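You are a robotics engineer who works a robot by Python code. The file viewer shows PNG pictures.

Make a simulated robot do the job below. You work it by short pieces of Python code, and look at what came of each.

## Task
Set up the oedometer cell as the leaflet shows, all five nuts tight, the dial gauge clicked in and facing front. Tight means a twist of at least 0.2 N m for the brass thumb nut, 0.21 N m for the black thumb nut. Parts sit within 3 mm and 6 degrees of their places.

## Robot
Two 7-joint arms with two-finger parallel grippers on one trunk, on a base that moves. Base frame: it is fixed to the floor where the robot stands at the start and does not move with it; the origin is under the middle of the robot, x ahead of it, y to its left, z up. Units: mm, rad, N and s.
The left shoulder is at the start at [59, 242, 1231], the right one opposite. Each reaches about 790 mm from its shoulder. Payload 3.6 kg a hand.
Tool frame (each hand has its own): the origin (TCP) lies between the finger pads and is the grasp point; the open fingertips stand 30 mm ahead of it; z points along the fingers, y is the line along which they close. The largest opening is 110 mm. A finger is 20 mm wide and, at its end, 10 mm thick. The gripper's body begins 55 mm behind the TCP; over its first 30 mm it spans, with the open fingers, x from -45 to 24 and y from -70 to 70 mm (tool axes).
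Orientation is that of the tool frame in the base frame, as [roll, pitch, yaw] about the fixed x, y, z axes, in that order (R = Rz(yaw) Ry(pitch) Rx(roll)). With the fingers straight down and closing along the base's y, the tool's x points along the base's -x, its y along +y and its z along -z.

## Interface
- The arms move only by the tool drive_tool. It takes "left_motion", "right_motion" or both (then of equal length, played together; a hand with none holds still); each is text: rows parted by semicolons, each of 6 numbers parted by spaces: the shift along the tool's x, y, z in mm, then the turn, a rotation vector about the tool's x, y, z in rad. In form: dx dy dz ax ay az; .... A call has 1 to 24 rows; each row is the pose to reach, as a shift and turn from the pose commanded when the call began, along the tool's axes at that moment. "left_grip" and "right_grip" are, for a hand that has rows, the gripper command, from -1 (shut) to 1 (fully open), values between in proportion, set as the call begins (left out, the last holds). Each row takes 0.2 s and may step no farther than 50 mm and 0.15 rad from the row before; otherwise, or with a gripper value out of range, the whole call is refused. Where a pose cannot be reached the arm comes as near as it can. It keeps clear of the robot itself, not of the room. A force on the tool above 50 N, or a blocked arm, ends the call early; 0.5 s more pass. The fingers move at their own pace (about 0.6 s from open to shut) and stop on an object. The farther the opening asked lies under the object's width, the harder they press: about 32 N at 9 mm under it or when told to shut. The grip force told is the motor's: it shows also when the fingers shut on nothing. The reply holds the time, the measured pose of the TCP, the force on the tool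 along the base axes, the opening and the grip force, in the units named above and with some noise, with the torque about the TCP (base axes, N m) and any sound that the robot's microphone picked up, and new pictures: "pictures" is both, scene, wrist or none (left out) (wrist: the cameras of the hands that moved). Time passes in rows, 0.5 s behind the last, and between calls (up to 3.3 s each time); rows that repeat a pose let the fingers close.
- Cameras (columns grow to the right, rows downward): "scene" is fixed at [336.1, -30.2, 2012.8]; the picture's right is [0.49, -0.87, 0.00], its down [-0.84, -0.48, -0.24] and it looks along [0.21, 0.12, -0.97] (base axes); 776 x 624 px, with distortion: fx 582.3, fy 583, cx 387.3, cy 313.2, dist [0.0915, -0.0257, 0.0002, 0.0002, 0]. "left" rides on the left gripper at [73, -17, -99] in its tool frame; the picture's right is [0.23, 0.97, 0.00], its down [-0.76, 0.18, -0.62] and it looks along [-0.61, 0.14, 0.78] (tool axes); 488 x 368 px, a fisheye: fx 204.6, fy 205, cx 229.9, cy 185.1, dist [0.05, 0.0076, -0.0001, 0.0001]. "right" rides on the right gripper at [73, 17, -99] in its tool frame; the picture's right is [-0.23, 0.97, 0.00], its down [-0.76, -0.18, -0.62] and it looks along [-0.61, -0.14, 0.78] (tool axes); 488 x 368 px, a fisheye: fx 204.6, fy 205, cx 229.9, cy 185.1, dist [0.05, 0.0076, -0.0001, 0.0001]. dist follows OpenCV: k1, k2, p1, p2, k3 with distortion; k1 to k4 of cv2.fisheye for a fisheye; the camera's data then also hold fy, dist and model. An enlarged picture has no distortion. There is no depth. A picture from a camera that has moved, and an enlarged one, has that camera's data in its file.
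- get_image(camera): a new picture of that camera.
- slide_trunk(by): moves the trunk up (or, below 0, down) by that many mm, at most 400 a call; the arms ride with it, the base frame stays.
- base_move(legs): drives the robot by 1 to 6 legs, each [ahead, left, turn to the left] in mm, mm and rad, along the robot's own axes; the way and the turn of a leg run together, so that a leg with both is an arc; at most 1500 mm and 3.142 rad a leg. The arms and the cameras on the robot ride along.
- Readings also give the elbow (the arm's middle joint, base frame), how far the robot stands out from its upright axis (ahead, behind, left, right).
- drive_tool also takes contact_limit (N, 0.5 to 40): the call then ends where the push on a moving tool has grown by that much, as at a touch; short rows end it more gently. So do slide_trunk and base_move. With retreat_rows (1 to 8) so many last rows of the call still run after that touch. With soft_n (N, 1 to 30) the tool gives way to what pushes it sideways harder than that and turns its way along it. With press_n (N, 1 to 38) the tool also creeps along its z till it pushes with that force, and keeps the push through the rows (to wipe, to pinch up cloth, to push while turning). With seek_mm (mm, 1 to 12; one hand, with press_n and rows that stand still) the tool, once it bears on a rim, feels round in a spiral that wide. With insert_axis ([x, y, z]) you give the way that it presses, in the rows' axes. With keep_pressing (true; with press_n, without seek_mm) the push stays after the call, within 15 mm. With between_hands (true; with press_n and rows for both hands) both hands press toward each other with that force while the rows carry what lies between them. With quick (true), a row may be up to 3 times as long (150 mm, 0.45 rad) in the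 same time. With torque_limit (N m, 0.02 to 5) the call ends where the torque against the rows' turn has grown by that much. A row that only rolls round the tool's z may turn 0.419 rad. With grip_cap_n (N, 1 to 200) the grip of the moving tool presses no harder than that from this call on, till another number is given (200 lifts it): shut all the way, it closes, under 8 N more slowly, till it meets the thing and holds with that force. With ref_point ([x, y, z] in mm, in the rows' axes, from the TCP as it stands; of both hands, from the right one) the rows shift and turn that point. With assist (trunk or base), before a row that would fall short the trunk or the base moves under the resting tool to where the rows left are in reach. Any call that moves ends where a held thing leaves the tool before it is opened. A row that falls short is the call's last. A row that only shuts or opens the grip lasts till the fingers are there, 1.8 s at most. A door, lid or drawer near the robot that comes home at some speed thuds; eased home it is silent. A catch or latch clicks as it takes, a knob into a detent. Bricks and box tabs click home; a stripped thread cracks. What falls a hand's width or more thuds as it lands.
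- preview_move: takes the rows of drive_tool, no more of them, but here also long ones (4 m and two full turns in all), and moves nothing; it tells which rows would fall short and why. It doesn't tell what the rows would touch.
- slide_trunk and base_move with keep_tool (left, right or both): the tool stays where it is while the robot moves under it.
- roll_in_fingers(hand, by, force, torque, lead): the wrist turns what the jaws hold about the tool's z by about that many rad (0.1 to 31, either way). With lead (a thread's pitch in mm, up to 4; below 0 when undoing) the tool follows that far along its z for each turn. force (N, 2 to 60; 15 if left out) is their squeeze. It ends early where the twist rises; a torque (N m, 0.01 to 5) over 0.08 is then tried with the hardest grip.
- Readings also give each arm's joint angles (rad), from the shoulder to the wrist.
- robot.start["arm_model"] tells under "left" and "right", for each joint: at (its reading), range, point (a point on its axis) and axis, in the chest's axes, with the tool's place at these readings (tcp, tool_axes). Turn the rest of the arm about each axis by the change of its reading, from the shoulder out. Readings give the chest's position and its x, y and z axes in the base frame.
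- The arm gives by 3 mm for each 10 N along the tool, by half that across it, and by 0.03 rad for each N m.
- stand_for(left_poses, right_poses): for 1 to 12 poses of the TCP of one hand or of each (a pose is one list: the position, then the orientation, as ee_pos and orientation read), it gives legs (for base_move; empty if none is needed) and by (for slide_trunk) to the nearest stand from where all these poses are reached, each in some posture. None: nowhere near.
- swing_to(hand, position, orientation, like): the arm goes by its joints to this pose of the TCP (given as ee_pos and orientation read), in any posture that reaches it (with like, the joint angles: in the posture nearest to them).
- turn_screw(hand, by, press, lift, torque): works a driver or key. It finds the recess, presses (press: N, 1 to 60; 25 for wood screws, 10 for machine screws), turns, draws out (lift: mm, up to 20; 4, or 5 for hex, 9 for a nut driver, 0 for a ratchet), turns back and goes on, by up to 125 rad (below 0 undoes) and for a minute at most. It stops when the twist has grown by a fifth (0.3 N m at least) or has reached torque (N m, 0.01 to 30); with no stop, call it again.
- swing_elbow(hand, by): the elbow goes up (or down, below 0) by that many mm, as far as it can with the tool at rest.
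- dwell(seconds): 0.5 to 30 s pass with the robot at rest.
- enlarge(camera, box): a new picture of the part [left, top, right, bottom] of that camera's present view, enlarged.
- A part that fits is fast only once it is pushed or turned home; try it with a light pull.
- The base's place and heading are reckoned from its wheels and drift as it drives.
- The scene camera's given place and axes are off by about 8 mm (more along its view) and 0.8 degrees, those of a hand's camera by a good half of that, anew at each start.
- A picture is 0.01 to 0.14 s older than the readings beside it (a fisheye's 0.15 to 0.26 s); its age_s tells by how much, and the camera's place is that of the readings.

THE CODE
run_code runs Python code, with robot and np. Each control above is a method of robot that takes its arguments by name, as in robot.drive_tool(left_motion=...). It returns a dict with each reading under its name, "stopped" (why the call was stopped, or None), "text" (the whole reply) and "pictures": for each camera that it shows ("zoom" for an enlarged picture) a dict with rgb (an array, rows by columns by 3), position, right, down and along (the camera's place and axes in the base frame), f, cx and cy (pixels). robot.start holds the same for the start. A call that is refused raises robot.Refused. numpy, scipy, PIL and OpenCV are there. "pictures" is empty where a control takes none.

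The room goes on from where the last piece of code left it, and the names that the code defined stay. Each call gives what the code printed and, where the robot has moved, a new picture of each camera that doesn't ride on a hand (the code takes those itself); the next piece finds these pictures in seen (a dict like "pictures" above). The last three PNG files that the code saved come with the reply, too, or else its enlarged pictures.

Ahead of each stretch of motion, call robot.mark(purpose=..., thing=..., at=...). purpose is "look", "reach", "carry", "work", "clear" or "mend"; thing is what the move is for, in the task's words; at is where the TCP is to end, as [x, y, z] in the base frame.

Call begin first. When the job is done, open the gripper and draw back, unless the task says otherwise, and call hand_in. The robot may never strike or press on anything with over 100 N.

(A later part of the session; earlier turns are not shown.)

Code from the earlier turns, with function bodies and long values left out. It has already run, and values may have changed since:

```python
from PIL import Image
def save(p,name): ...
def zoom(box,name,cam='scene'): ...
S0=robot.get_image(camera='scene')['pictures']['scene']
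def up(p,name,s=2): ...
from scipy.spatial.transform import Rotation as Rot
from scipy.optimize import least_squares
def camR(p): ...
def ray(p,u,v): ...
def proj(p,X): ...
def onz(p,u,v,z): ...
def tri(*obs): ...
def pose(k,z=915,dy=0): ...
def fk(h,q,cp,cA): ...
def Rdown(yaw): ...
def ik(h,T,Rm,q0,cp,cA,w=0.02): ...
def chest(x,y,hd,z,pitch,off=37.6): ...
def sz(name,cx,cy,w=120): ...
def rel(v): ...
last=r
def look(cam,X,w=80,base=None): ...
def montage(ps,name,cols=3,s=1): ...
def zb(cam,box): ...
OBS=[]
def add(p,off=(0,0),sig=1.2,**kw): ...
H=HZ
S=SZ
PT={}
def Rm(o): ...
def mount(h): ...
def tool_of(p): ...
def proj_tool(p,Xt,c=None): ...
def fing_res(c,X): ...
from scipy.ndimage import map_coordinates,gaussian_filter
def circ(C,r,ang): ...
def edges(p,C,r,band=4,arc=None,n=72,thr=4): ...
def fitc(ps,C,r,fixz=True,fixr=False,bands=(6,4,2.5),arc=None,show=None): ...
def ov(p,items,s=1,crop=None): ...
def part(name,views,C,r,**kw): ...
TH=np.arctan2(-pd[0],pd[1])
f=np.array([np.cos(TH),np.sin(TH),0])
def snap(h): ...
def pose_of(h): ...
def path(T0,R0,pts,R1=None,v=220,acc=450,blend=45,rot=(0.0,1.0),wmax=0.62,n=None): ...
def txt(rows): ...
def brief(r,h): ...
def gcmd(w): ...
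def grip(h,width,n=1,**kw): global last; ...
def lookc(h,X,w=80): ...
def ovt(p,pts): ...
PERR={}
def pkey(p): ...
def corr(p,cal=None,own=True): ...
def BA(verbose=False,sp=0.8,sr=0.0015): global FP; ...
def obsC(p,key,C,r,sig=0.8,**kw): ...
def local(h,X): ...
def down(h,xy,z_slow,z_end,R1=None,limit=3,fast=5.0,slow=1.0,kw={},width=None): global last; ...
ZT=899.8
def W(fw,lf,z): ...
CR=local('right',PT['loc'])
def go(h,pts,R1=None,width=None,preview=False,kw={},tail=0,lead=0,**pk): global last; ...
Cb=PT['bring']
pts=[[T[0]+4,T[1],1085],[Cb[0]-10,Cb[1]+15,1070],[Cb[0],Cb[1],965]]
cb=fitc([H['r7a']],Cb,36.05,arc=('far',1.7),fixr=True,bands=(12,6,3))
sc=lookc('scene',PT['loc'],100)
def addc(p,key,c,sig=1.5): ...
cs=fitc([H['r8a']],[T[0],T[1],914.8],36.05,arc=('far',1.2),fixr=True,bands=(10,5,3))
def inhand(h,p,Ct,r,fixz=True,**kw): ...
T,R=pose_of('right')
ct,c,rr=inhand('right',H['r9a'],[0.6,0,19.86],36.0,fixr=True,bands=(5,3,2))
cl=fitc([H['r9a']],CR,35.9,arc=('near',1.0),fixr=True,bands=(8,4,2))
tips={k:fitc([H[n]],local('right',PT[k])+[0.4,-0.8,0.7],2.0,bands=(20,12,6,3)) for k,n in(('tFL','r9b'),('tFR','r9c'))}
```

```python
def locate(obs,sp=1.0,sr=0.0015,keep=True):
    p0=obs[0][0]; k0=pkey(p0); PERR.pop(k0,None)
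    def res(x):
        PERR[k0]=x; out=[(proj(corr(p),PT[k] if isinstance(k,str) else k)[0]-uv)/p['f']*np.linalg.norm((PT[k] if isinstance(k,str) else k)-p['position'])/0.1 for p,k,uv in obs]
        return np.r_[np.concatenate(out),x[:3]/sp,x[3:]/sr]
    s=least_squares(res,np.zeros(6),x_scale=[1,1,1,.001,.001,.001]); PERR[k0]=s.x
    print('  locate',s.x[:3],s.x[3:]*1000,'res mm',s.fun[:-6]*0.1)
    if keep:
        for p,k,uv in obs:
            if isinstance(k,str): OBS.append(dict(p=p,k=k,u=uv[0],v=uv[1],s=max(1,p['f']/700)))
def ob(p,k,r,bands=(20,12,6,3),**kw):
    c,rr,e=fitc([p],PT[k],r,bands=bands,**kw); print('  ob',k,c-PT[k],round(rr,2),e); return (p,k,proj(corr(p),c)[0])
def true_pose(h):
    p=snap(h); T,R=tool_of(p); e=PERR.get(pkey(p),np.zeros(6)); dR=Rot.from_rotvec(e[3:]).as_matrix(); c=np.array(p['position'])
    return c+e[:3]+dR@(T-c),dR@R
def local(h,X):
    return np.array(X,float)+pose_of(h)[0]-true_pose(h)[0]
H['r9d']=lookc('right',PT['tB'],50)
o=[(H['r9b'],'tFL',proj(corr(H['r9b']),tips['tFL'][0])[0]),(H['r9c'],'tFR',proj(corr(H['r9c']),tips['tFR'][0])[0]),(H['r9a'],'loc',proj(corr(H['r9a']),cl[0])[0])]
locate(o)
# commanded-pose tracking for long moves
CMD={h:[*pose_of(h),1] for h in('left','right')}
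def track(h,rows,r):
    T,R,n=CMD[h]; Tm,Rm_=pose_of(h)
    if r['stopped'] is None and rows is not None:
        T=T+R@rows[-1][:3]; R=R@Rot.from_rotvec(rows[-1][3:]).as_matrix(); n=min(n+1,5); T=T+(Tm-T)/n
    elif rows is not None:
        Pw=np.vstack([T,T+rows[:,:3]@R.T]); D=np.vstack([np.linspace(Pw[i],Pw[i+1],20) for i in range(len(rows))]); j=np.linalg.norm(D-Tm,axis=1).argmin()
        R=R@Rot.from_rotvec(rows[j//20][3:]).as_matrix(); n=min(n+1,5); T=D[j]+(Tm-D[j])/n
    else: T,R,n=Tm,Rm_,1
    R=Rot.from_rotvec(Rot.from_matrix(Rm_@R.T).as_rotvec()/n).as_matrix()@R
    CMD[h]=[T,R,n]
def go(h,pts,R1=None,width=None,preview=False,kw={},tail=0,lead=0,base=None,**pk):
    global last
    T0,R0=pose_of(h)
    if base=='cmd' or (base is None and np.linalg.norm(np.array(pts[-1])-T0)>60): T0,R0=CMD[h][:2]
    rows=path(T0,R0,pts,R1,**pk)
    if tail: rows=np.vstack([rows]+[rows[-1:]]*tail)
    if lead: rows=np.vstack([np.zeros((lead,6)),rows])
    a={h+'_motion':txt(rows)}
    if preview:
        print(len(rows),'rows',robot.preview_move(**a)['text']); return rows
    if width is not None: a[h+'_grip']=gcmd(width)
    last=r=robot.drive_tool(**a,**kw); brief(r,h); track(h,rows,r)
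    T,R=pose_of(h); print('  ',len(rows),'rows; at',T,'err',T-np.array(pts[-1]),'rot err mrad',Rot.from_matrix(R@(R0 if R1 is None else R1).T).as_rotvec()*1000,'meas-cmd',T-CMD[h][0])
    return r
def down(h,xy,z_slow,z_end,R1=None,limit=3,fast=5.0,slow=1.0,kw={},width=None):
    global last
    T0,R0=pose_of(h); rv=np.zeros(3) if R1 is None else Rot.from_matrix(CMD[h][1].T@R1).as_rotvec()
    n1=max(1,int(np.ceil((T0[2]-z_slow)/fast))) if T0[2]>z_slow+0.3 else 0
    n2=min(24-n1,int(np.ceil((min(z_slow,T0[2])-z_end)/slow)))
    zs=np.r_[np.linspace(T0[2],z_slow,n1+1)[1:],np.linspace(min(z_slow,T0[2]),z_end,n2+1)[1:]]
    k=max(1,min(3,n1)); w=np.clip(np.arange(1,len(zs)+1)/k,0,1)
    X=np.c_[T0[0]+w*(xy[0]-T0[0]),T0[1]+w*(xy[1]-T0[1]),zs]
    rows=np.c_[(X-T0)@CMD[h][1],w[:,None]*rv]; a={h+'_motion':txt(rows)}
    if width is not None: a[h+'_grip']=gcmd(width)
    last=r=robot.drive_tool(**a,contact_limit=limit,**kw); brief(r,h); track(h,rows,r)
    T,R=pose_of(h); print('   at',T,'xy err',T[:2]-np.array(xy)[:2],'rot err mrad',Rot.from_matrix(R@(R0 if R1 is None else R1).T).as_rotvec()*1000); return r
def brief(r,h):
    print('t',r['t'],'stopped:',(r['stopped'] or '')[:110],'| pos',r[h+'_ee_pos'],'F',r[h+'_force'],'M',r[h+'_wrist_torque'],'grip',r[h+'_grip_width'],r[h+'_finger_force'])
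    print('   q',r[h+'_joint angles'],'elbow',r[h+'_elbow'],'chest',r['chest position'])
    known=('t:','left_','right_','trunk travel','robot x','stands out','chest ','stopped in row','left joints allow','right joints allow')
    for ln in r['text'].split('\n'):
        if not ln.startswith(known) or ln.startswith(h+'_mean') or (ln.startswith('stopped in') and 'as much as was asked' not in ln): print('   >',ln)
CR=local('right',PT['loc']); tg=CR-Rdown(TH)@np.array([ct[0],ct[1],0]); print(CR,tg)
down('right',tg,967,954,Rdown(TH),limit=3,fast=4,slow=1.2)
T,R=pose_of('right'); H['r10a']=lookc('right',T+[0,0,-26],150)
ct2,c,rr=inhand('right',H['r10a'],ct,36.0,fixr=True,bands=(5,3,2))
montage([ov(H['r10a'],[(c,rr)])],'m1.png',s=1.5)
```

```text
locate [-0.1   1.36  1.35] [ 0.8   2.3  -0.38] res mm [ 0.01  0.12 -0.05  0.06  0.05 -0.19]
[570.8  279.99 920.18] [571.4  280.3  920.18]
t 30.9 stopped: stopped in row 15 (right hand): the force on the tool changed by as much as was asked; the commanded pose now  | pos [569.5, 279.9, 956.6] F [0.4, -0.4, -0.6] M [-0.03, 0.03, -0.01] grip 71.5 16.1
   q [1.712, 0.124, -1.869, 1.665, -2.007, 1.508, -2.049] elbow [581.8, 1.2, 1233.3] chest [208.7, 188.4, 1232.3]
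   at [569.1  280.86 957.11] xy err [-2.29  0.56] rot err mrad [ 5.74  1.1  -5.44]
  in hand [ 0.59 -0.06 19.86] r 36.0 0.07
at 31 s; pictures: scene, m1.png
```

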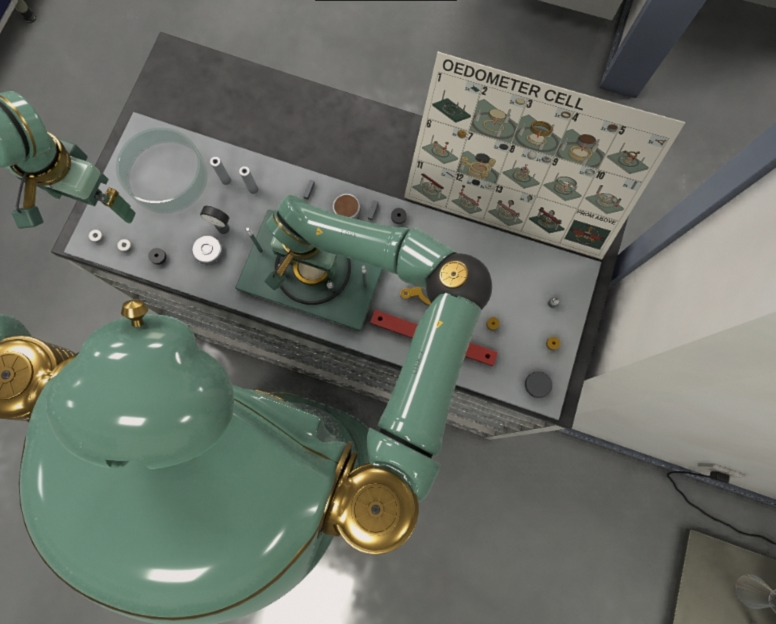

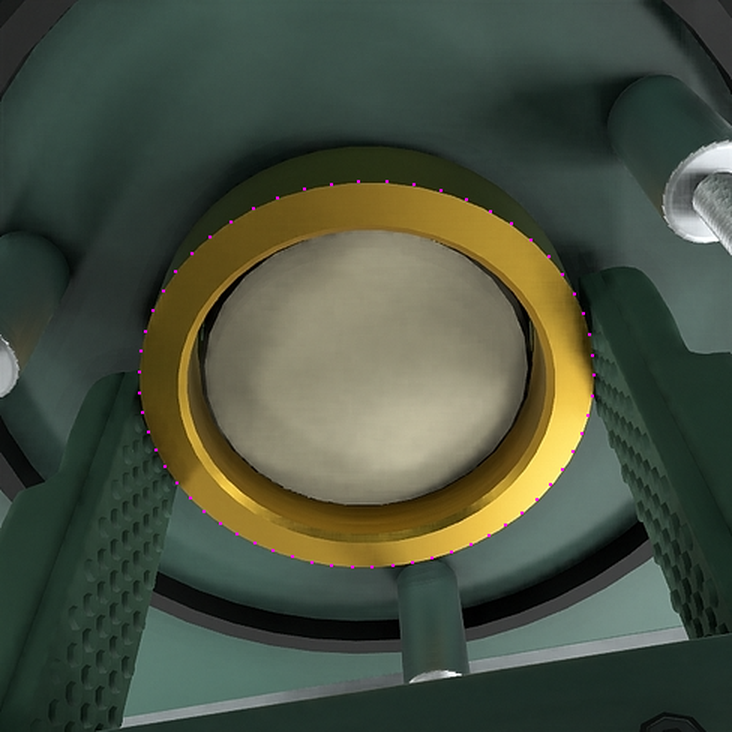

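```python
def loc_studs(h,ks=('tFL','tFR'),show=False,w=55,keep=True):
    PERR.pop(pkey(snap(h)),None)
    ps=[lookc(h,PT[k],w) for k in ks]
    o=[]
    for p,k in zip(ps,ks):
        r_=2.0 if k[0]=='t' else 2.8
        c=coarse(p,PT[k],r_); c,rr,e=fitc([p],c,r_,bands=(6,3,2)); print('  ',k,c-PT[k],round(rr,2),e); o.append((p,k,proj(corr(p),c)[0]))
    locate(o,keep=keep)
    return [ov(p,[(PT[k],2.0 if k[0]=='t' else 2.8)]) for p,k in zip(ps,ks)]
def coarse(p,C,r,win=4.0,step=0.2,arc=None):
    q=corr(p)
    if '_g' not in p: p['_g']=gaussian_filter(p['rgb'].astype(float),(0.8,0.8,0))
    g=gaussian_filter(p['_g'],(1,1,0)); ang=np.linspace(0,2*np.pi,48,endpoint=False)
    if arc is not None: ang=np.arctan2(q['position'][1]-C[1],q['position'][0]-C[0])+(np.pi if arc[0]=='far' else 0)+np.linspace(-arc[1],arc[1],48)
    gr=np.arange(-win,win+.01,step); D=np.array([[x,y,0] for x in gr for y in gr])
    d=max(0.15,2.0*np.linalg.norm(np.array(C)-q['position'])/q['f'])
    def smp(rr):
        uv=proj(q,(circ(C,rr,ang)[None]+D[:,None]).reshape(-1,3))
        return np.stack([map_coordinates(g[:,:,c],[uv[:,1],uv[:,0]],order=1,mode='nearest') for c in range(3)],-1).reshape(len(D),len(ang),3)
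    sc=np.sqrt(np.linalg.norm(smp(r+d)-smp(r-d),axis=2)).mean(1)
    return np.array(C)+D[sc.argmax()]
ims=loc_studs('right')
T,R=true_pose('right'); print('ring centre',T+R@ct2,'seat',PT['loc'],'stud centre',(PT['tFL']+PT['tFR']+PT['tB'])/3)
print('stone',fitc([H['r10a']],[570.4,281.3,928.4],27.8,arc=('far',1.5),fixr=True,bands=(8,4,2)))
montage(ims,'m1.png')
```

```text
tFL [-0.18  0.1   0.  ] 2.01 0.0
   tFR [ 0.01 -1.08  0.  ] 2.01 0.0
  locate [ 0.69  0.41 -1.02] [ 0.02 -0.03  0.3 ] res mm [-0.01 -0.01  0.02  0.01]
ring centre [569.21 281.23 936.22] seat [570.47 281.4  921.36] stud centre [570.52 281.51 969.08]
stone (array([568.68, 280.81, 928.4 ]), 27.8, 0.15)
at 31 s; pictures: m1.png
```

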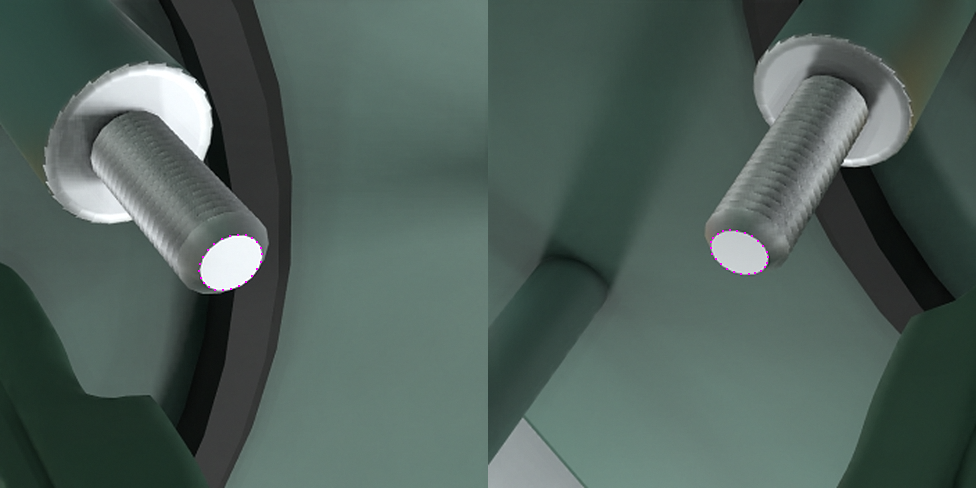

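```python
def nudge(h,d,n=1,**kw):
    global last
    rows=np.array([np.r_[np.array(d)@CMD[h][1]*(i+1)/n,0,0,0] for i in range(n)])
    last=r=robot.drive_tool(**{h+'_motion':txt(rows)},**kw); brief(r,h); track(h,rows,r); print('   at',pose_of(h)[0]); return r
nudge('right',[1.2,0.2,0])
ims=loc_studs('right')
T,R=true_pose('right'); print('ring centre',T+R@ct2,'seat',PT['loc'])
```

```text
t 31.5 stopped:  | pos [570.0, 280.2, 956.6] F [-0.4, -0.1, -2.0] M [-0.02, -0.02, 0.0] grip 71.5 15.6
   q [1.712, 0.124, -1.869, 1.663, -2.005, 1.506, -2.053] elbow [581.8, 1.2, 1233.3] chest [208.8, 188.5, 1232.3]
   at [570.27 280.88 956.9 ]
   tFL [ 0.26 -0.24  0.  ] 2.0 0.0
   tFR [ 0.38 -1.2   0.  ] 2.0 0.0
  locate [ 0.17  0.65 -0.82] [0.02 0.04 0.41] res mm [-0.01 -0.01  0.01  0.01]
ring centre [569.82 281.51 936.22] seat [570.47 281.4  921.36]
at 31 s; pictures: scene, 192_zoom.png, 194_zoom.png
```

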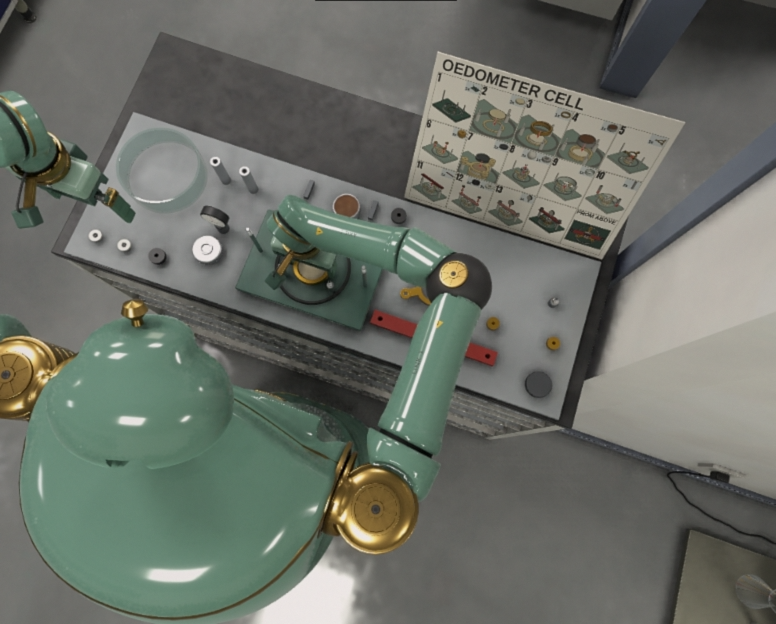

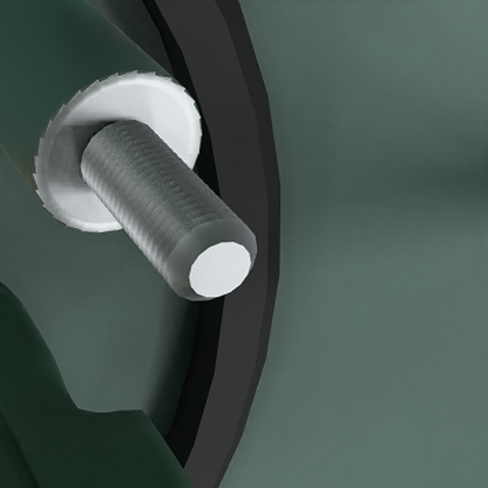

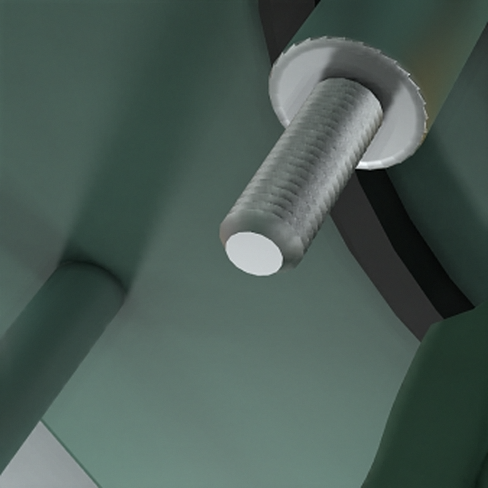

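```python
Cs=onz(corr(S['soil']),395,318,919.3); print(Cs, 'block R', rel(onz(corr(S['soil']),540,388,909)),rel(onz(corr(S['soil']),573,288,909)),rel(Cs))
T,_=pose_of('right')
robot.mark(purpose='clear',thing='brass ring',at=[float(T[0]),float(T[1]),1020])
grip('right',82)
robot.mark(purpose='reach',thing='specimen ring with soil',at=[float(Cs[0]),float(Cs[1]),940.5])
go('right',[[T[0],T[1],1025],[Cs[0],Cs[1],1020],[Cs[0],Cs[1],970]],Rdown(TH),blend=[45,45])
H['r11a']=lookc('right',Cs,130)
c1=fitc([H['r11a']],coarse(H['r11a'],Cs,25),25,bands=(6,3,2)); print(c1, fitc([H['r11a']],c1[0],25,fixz=False,fixr=True,bands=(3,2)))
up(snap('right'),'w.png')
montage([ov(H['r11a'],[c1[:2]])],'m1.png',s=1.5)
```

```text
[716.68 292.43 919.3 ] block R [140.96 -72.24 909.  ] [179.53 -70.86 909.  ] [145.05 -18.77 919.3 ]
t 32.0 stopped:  | pos [570.5, 280.6, 956.2] F [-0.3, 0.0, 0.2] M [0.03, 0.01, 0.0] grip 82.0 0.0
   q [1.712, 0.122, -1.871, 1.66, -2.004, 1.506, -2.063] elbow [584.0, 2.7, 1229.0] chest [208.8, 188.5, 1232.4]
   > right_mean force: [-0.47, -0.01, -0.12]
t 34.0 stopped:  | pos [716.3, 292.5, 971.0] F [-0.1, -0.6, 0.3] M [-0.01, -0.03, 0.0] grip 82.0 0.0
   q [1.702, -0.037, -1.902, 0.939, -1.819, 1.569, -2.676] elbow [573.6, 50.2, 1226.7] chest [208.9, 188.5, 1232.4]
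   8 rows; at [717.24 293.23 969.81] err [ 0.56  0.81 -0.19] rot err mrad [-1.53 -0.06  3.73] meas-cmd [ 0.42  0.6  -0.14]
(array([715.  , 292.44, 919.3 ]), 24.57878632960892, 0.0) (array([716.32, 292.42, 916.75]), 25.0, 0.01)
at 34 s; pictures: scene, w.png, m1.png
```

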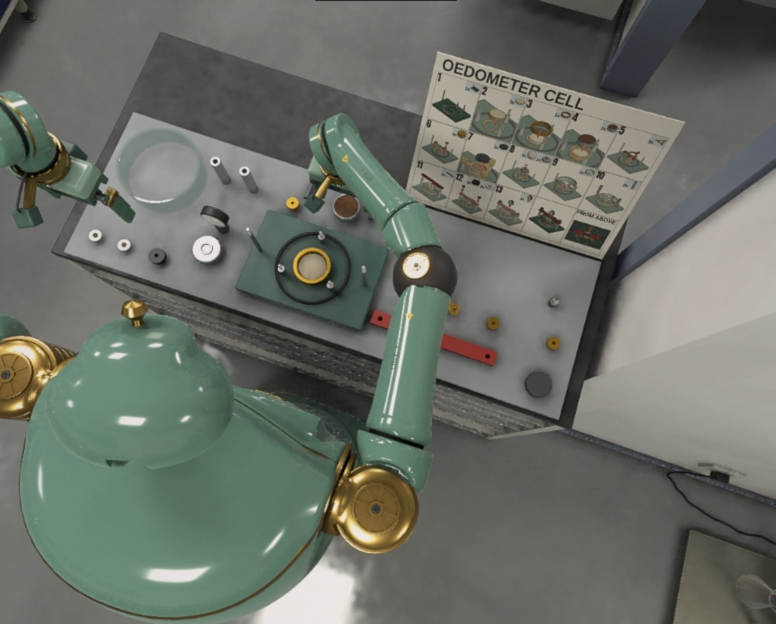

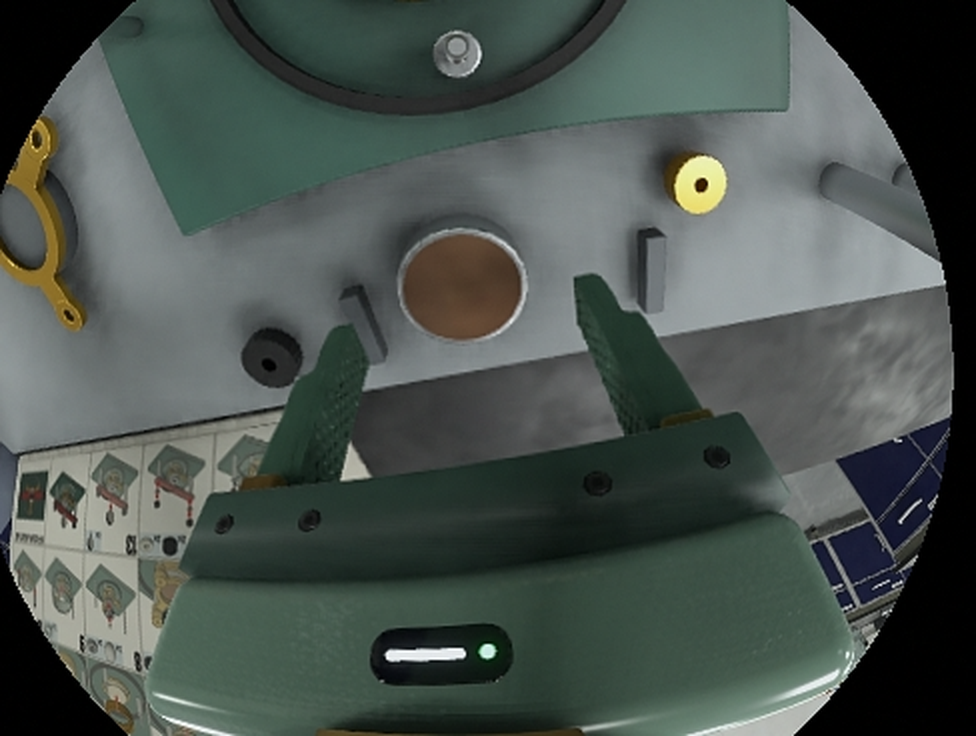

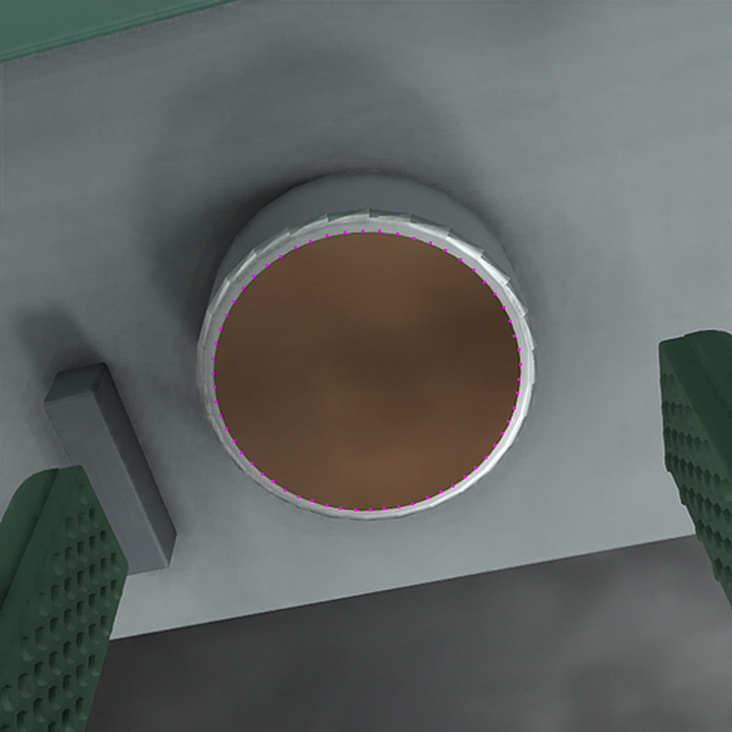

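```python
def obk(h,k,r,w=55,**kw):
    p=lookc(h,PT[k],w); c=coarse(p,PT[k],r,arc=kw.get('arc')); c,rr,e=fitc([p],c,r,bands=(6,3,2),**kw); print('  ',k,c-PT[k],round(rr,2),e); IM.append(ov(p,[(c,rr)])); return (p,k,proj(corr(p),c)[0])
IM=[]
o=[obk('right','nutC',3.0),obk('right','bn2',4.0),obk('right','tB',2.0)]
locate(o)
c1=fitc([H['r11a']],c1[0],24.9,fixz=False,fixr=True,bands=(5,3,2)); print(c1,true_pose('right')[0])
montage(IM,'m1.png')
```

```text
nutC [-0.34 -1.38  0.  ] 3.25 0.02
   bn2 [-1.78  0.92  0.  ] 4.27 0.03
   tB [-0.03  0.16  0.  ] 1.95 0.01
  locate [ 0.25 -0.23  1.99] [1.24 0.48 2.37] res mm [ 0.05 -0.03  0.    0.   -0.05  0.04]
(array([716.2 , 292.59, 919.28]), 24.9, 0.0) [717.45 293.31 971.76]
at 34 s; pictures: m1.png
```

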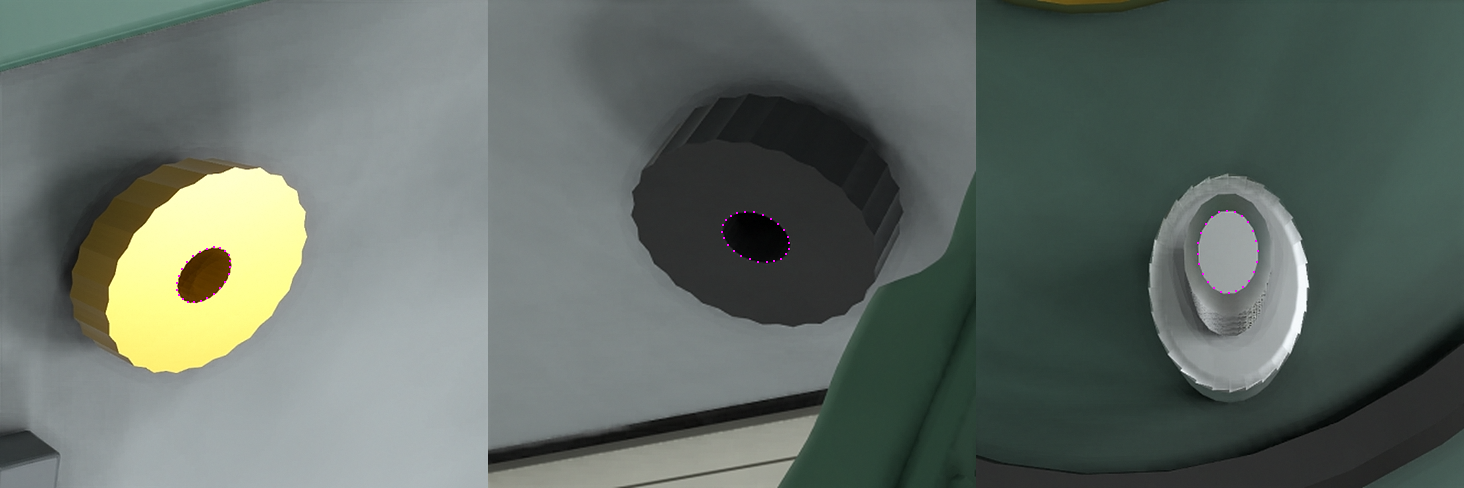

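```python
def pose_of(h): return true_pose(h)
go('right',[[c1[0][0],c1[0][1],940.3]],Rdown(TH),width=65,v=60,acc=150)
grip('right',0,grip_cap_n=18)
T,R=pose_of('right'); H['r12a']=lookc('right',T+[0,0,-21],120)
ct,c,rr=inhand('right',H['r12a'],[0,0,21],24.9,fixz=False,fixr=True,bands=(12,6,3,2))
montage([ov(H['r12a'],[(c,rr)])],'m1.png',s=1.5)
```

```text
t 35.1 stopped:  | pos [714.4, 292.9, 939.2] F [0.2, -0.2, -0.4] M [-0.01, 0.02, -0.01] grip 67.4 0.1
   q [1.642, -0.045, -1.915, 0.916, -1.834, 1.513, -2.649] elbow [569.8, 55.1, 1208.3] chest [208.8, 188.5, 1232.3]
   4 rows; at [716.04 292.12 939.99] err [-0.16 -0.47 -0.31] rot err mrad [ 1.39 -5.25 -2.95] meas-cmd [0.36 0.16 1.2 ]
t 36.4 stopped:  | pos [714.2, 292.7, 938.7] F [-0.1, 0.4, 1.2] M [0.0, 0.03, -0.04] grip 55.3 16.1
   q [1.642, -0.045, -1.916, 0.918, -1.834, 1.513, -2.648] elbow [569.8, 55.1, 1208.3] chest [208.9, 188.5, 1232.3]
   > right_mean force: [0.14, 0.02, 0.15]
  in hand [-0.14 -0.09 19.73] r 24.9 0.0
at 36 s; pictures: scene, m1.png
```

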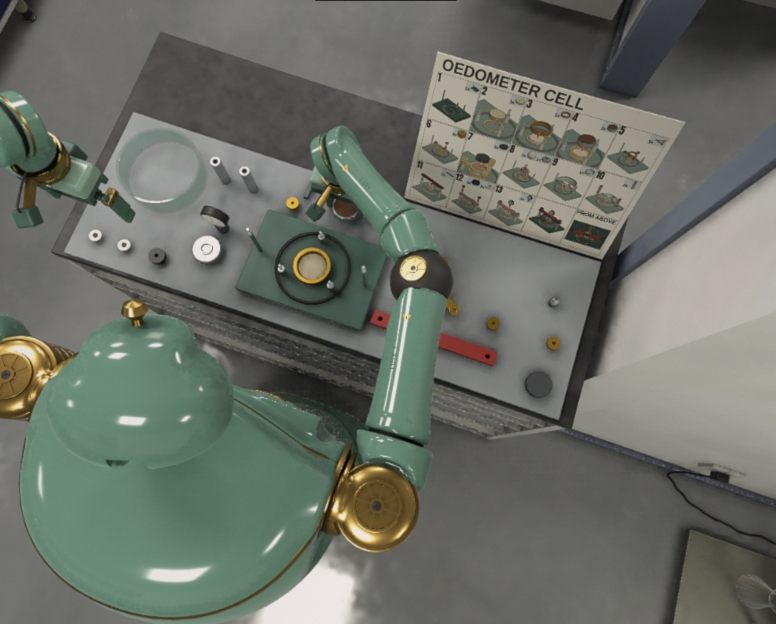

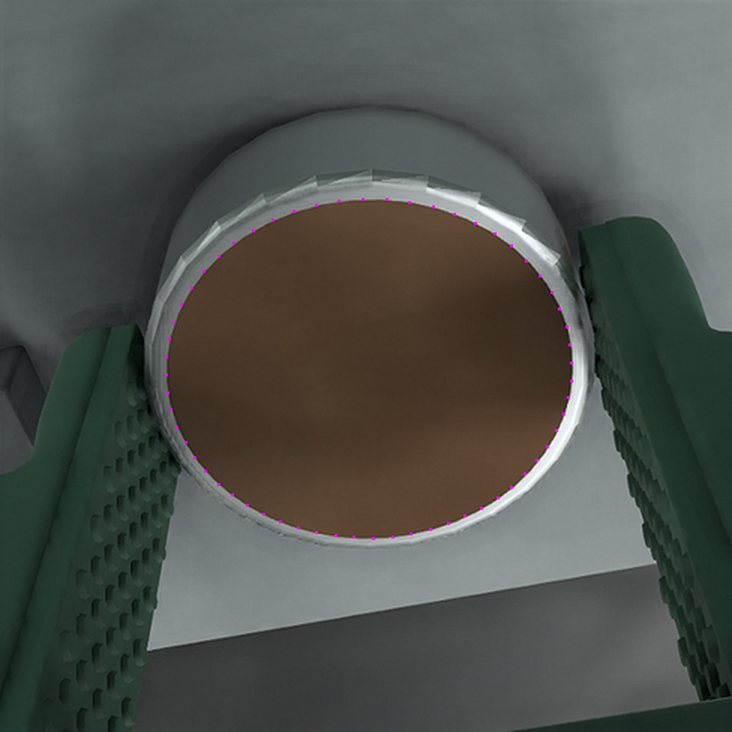

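```python
T,_=pose_of('right'); C0=np.array([570.3,281.45,0])
robot.mark(purpose='carry',thing='specimen ring with soil',at=[570.3,281.4,968])
go('right',[[T[0],T[1],1035],[C0[0],C0[1],1035],[C0[0],C0[1],986]],Rdown(TH),blend=[55,30])
ims=loc_studs('right')
T,R=pose_of('right'); print(T,Rot.from_matrix(R@Rdown(TH).T).as_rotvec()*1000); H['r13a']=lookc('right',T+[0,0,-35],150)
ct,c,rr=inhand('right',H['r13a'],ct,24.9,fixz=False,fixr=True,bands=(6,3,2))
cb=fitc([H['r13a']],[569.8,281.5,936.2],36.0,arc=('near',0.9),fixr=True); print('brass ring',cb,'held bottom',T+R@(ct+[0,0,20]))
montage([ov(H['r13a'],[(c,rr),cb[:2]])],'m1.png',s=1.5)
```

```text
t 38.5 stopped:  | pos [566.8, 281.2, 986.0] F [-0.4, -0.5, -2.2] M [-0.02, 0.04, -0.01] grip 55.3 15.8
   q [1.78, 0.122, -1.855, 1.686, -1.955, 1.534, -2.061] elbow [581.3, 5.1, 1256.0] chest [208.6, 188.4, 1232.7]
   9 rows; at [568.82 280.94 985.72] err [-1.48 -0.51 -0.28] rot err mrad [-0.22 -2.95 -0.59] meas-cmd [-1.19 -0.41 -0.22]
   tFL [-1.07 -1.9   0.  ] 1.97 0.0
   tFR [-1.13 -1.17  0.  ] 1.97 0.0
  locate [0.69 1.5  0.83] [ 0.61 -0.24 -0.25] res mm [ 0.02  0.02 -0.   -0.01]
[569.53 282.48 986.57] [ 0.39 -3.19 -0.84]
  in hand [ 2.27  0.82 14.13] r 24.9 0.15
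brass ring (array([570.08, 281.68, 936.2 ]), 36.0, 0.01) held bottom [567.26 282.85 952.43]
at 38 s; pictures: scene, m1.png
```

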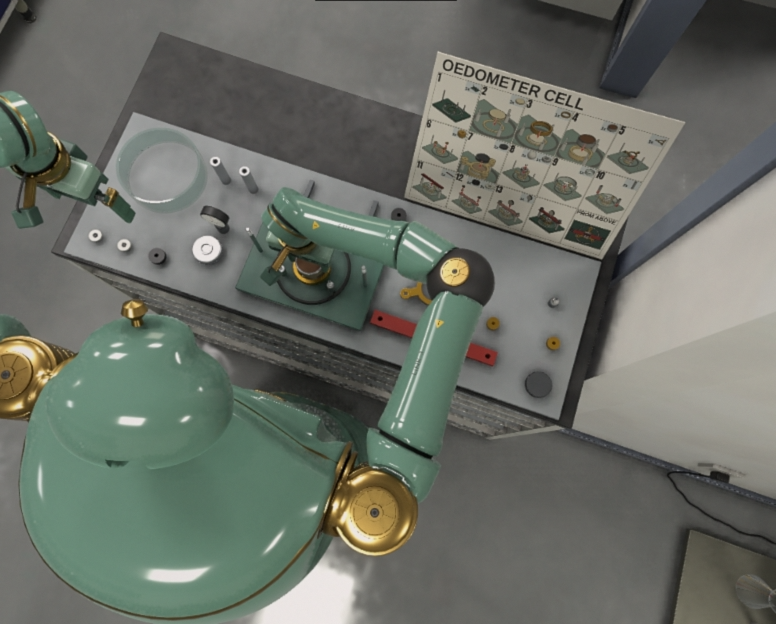

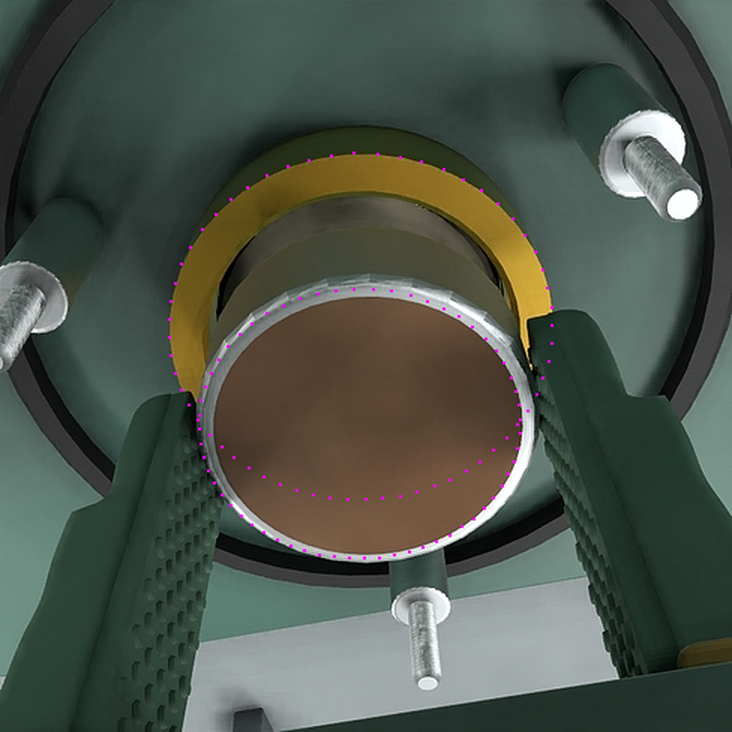

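```python
def tool_true(p):
    T,R=tool_of(p); e=PERR.get(pkey(p),np.zeros(6)); dR=Rot.from_rotvec(e[3:]).as_matrix(); c=np.array(p['position'])
    return c+e[:3]+dR@(T-c),dR@R
def inhand(h,p,Ct,r,fixz=True,**kw):
    T,R=tool_true(p); c,rr,e=fitc([p],T+R@np.array(Ct,float),r,fixz=fixz,**kw); ct=R.T@(c-T); print('  in hand',ct,'r',round(rr,2),e); return ct,c,rr
ct,c,rr=inhand('right',H['r13a'],[-0.14,-0.09,19.73],24.9,fixz=False,fixr=True,bands=(4,3,2))
if np.linalg.norm(ct-[-0.14,-0.09,19.73])<1:
    tg=np.array([570.2,281.6,0])-Rdown(TH)@np.array([ct[0],ct[1],0])
    down('right',tg,978,964,Rdown(TH),limit=3,fast=3,slow=1.5)
    ims=loc_studs('right')
    T,R=pose_of('right'); H['r14a']=lookc('right',T+[0,0,-26],140)
    ct,c,rr=inhand('right',H['r14a'],ct,24.9,fixz=False,fixr=True,bands=(4,3,2)); print('soil top',c)
    cb=fitc([H['r14a']],[569.8,281.5,936.2],36.0,arc=('near',0.9),fixr=True); print('brass ring',cb)
    montage([ov(H['r14a'],[(c,rr),cb[:2]])],'m1.png',s=1.5)
```

```text
in hand [-0.19 -0.12 19.86] r 24.9 0.01
t 41.1 stopped: stopped in row 10 (right hand): the force on the tool changed by as much as was asked; the commanded pose now  | pos [571.3, 279.3, 968.2] F [-0.7, -0.5, -2.0] M [0.06, 0.01, 0.03] grip 55.3 15.5
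   q [1.751, 0.12, -1.876, 1.676, -1.974, 1.508, -2.051] elbow [583.3, 1.7, 1244.7] chest [208.7, 188.5, 1232.7]
   at [570.11 279.79 969.38] xy err [ 0.12 -1.89] rot err mrad [-0.79 -5.   -3.14]
   tFL [ 0.31 -0.87  0.  ] 2.01 0.02
   tFR [ 0.38 -2.06  0.  ] 2.0 0.0
  locate [ 0.26  1.35 -1.14] [0.05 0.02 0.93] res mm [-0.01 -0.03  0.02  0.03]
  in hand [-0.13 -0.1  19.77] r 24.9 0.01
soil top [570.61 281.12 948.47]
brass ring (array([570.3 , 281.59, 936.2 ]), 36.0, 0.0)
at 41 s; pictures: scene, m1.png
```

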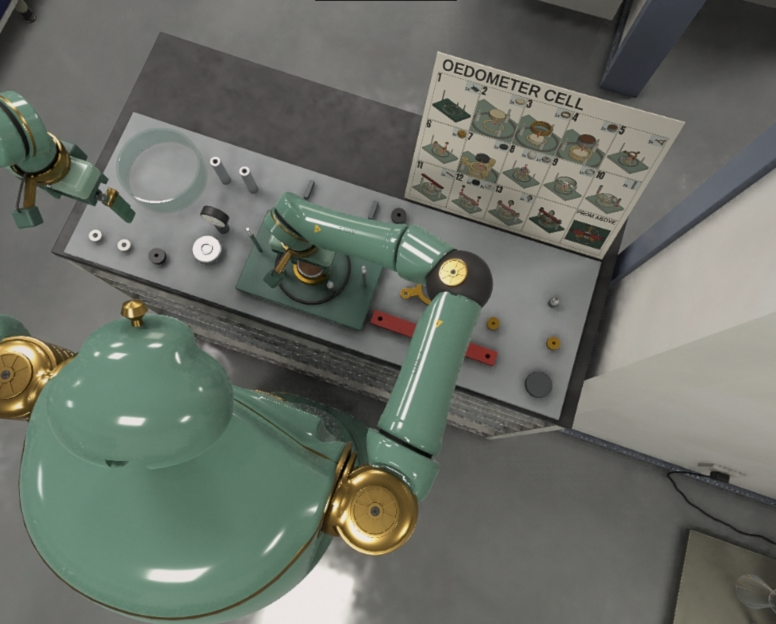

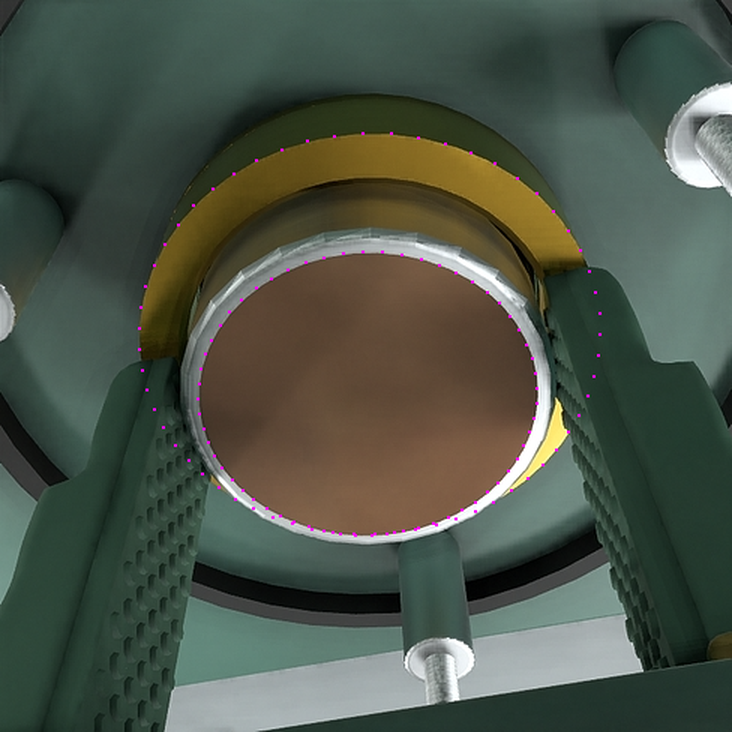

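```python
Csp=(PT['hB']+PT['hL']+PT['hR'])/3; print(Csp,[np.arctan2(*(PT[k]-Csp)[1::-1]) for k in('hB','hL','hR')])
T,_=pose_of('right')
robot.mark(purpose='clear',thing='specimen ring with soil',at=[float(T[0]),float(T[1]),1085])
grip('right',86)
robot.mark(purpose='reach',thing='three-armed clamp ring',at=[float(Csp[0]),float(Csp[1]),942])
tg=Csp+3.5*f
go('right',[[T[0],T[1],1088],[tg[0],tg[1],1085],[tg[0],tg[1],968]],Rdown(TH),blend=[50,50])
IM=[]
o=[obk('right',k,4.9,w=50) for k in('hL','hR','hB')]
H['r15a']=lookc('right',Csp,130); up(snap('right'),'w.png')
montage(IM+[H['r15a']],'m1.png',cols=2)
```

```text
[656.56  53.57 917.11] [np.float64(0.1980118746805351), np.float64(2.2923623002325635), np.float64(-1.9005486646407816)]
t 41.6 stopped:  | pos [571.7, 279.6, 967.8] F [-0.7, 0.3, 1.2] M [0.02, -0.01, 0.0] grip 86.4 0.0
   q [1.751, 0.119, -1.876, 1.672, -1.974, 1.508, -2.053] elbow [583.3, 1.7, 1244.7] chest [208.6, 188.5, 1232.7]
   > right_mean force: [0.25, -0.22, -0.63]
t 44.5 stopped:  | pos [661.3, 52.9, 968.8] F [0.4, 0.3, 0.4] M [0.0, -0.02, 0.0] grip 86.4 0.0
   q [1.834, 0.768, -2.007, 1.861, -1.974, 1.456, -2.506] elbow [549.7, -193.7, 1254.7] chest [208.7, 188.3, 1232.7]
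   13 rows; at [660.17  53.34 967.92] err [ 0.19 -0.92 -0.08] rot err mrad [-2.2   2.49 -1.88] meas-cmd [ 0.15 -0.74 -0.07]
   hL [-1.14 -1.97  0.  ] 4.88 0.07
   hR [-1.67  0.21  0.  ] 4.54 0.04
   hB [-3.8 -1.9  0. ] 4.63 0.06
at 45 s; pictures: scene, w.png, m1.png
```

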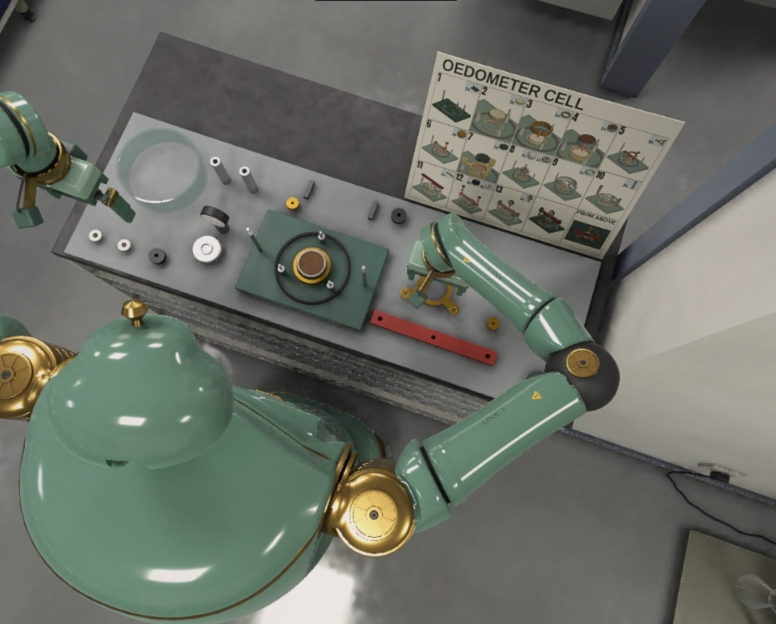

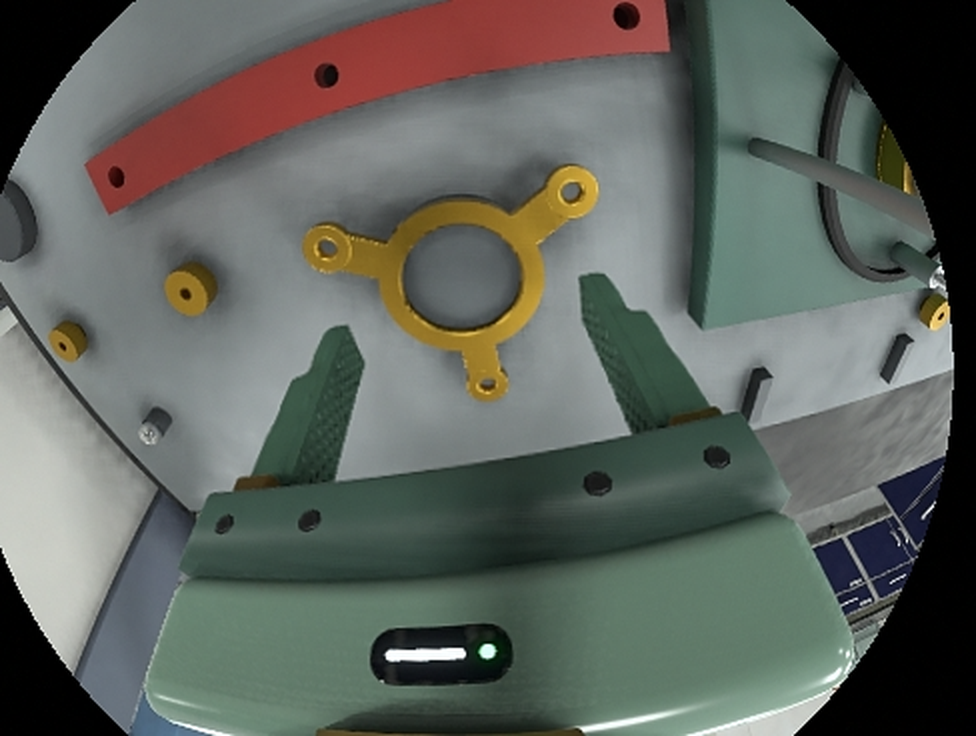

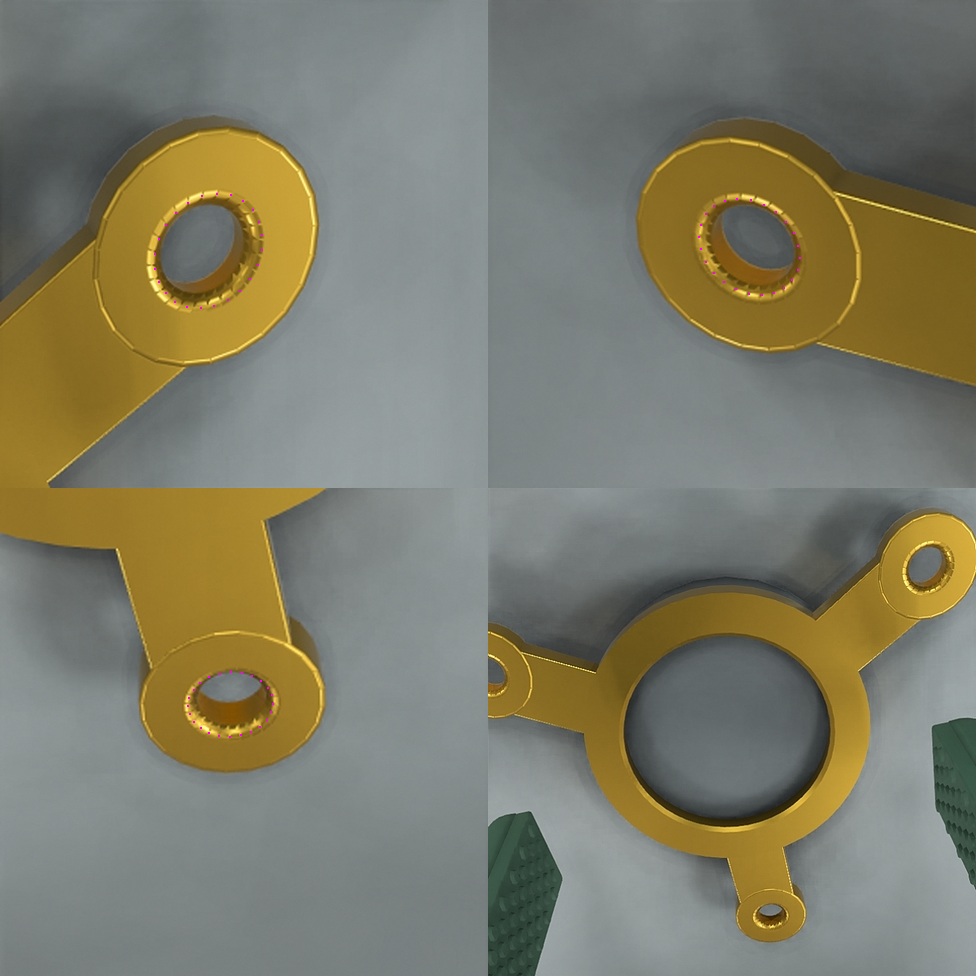

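```python
IM=[]
o=[obk('right',k,10.4,w=50,arc=('far',1.6)) for k in('hL','hR','hB')]+[obk('right','bar2',4.7,w=50),obk('right','nutA',3.2,w=50)]
locate(o)
p=H['r15a']
ro=fitc([p],Csp,36,bands=(5,3,2),arc=('far',1.7)); print('ring outer',ro)
lug=o[1][0]; print('lug bottom',fitc([lug],PT['hR']-[0,0,5],10.5,fixr=True,fixz=False,arc=('near',0.8),bands=(8,4,2)))
pn=lookc('right',Csp-36*f,50)
q=corr(pn); items=[(Csp-[0,0,d],36) for d in(0,5,6,17.5)]
pz=H['r0b']
montage([pn,ov(pn,items),ov(lug,[(PT['hR']-[0,0,d],10.5) for d in (0,5,6)]),np.array(Image.fromarray(ov(pz,[(Csp-[0,0,d],36) for d in(0,5.5,17.5)],s=2)[400:888,200:688]))],'m1.png',cols=2,s=1.4)
```

```text
hL [-1.16 -2.37  0.  ] 9.91 0.03
   hR [-1.64  0.05  0.  ] 10.02 0.06
   hB [-3.68 -1.8   0.  ] 9.93 0.06
   bar2 [-0.2  -0.25  0.  ] 4.6 0.06
   nutA [-2.72  2.34  0.  ] 3.23 0.0
  locate [0.02 1.76 3.69] [-2.9  -2.02  1.73] res mm [-0.    0.   -0.09 -0.27  0.   -0.    0.13  0.   -0.05  0.25]
ring outer (array([656.55,  53.57, 917.11]), 34.90058403626788, 0.01)
lug bottom (array([635.87,   1.28, 919.5 ]), 10.5, 0.03)
at 45 s; pictures: m1.png
```

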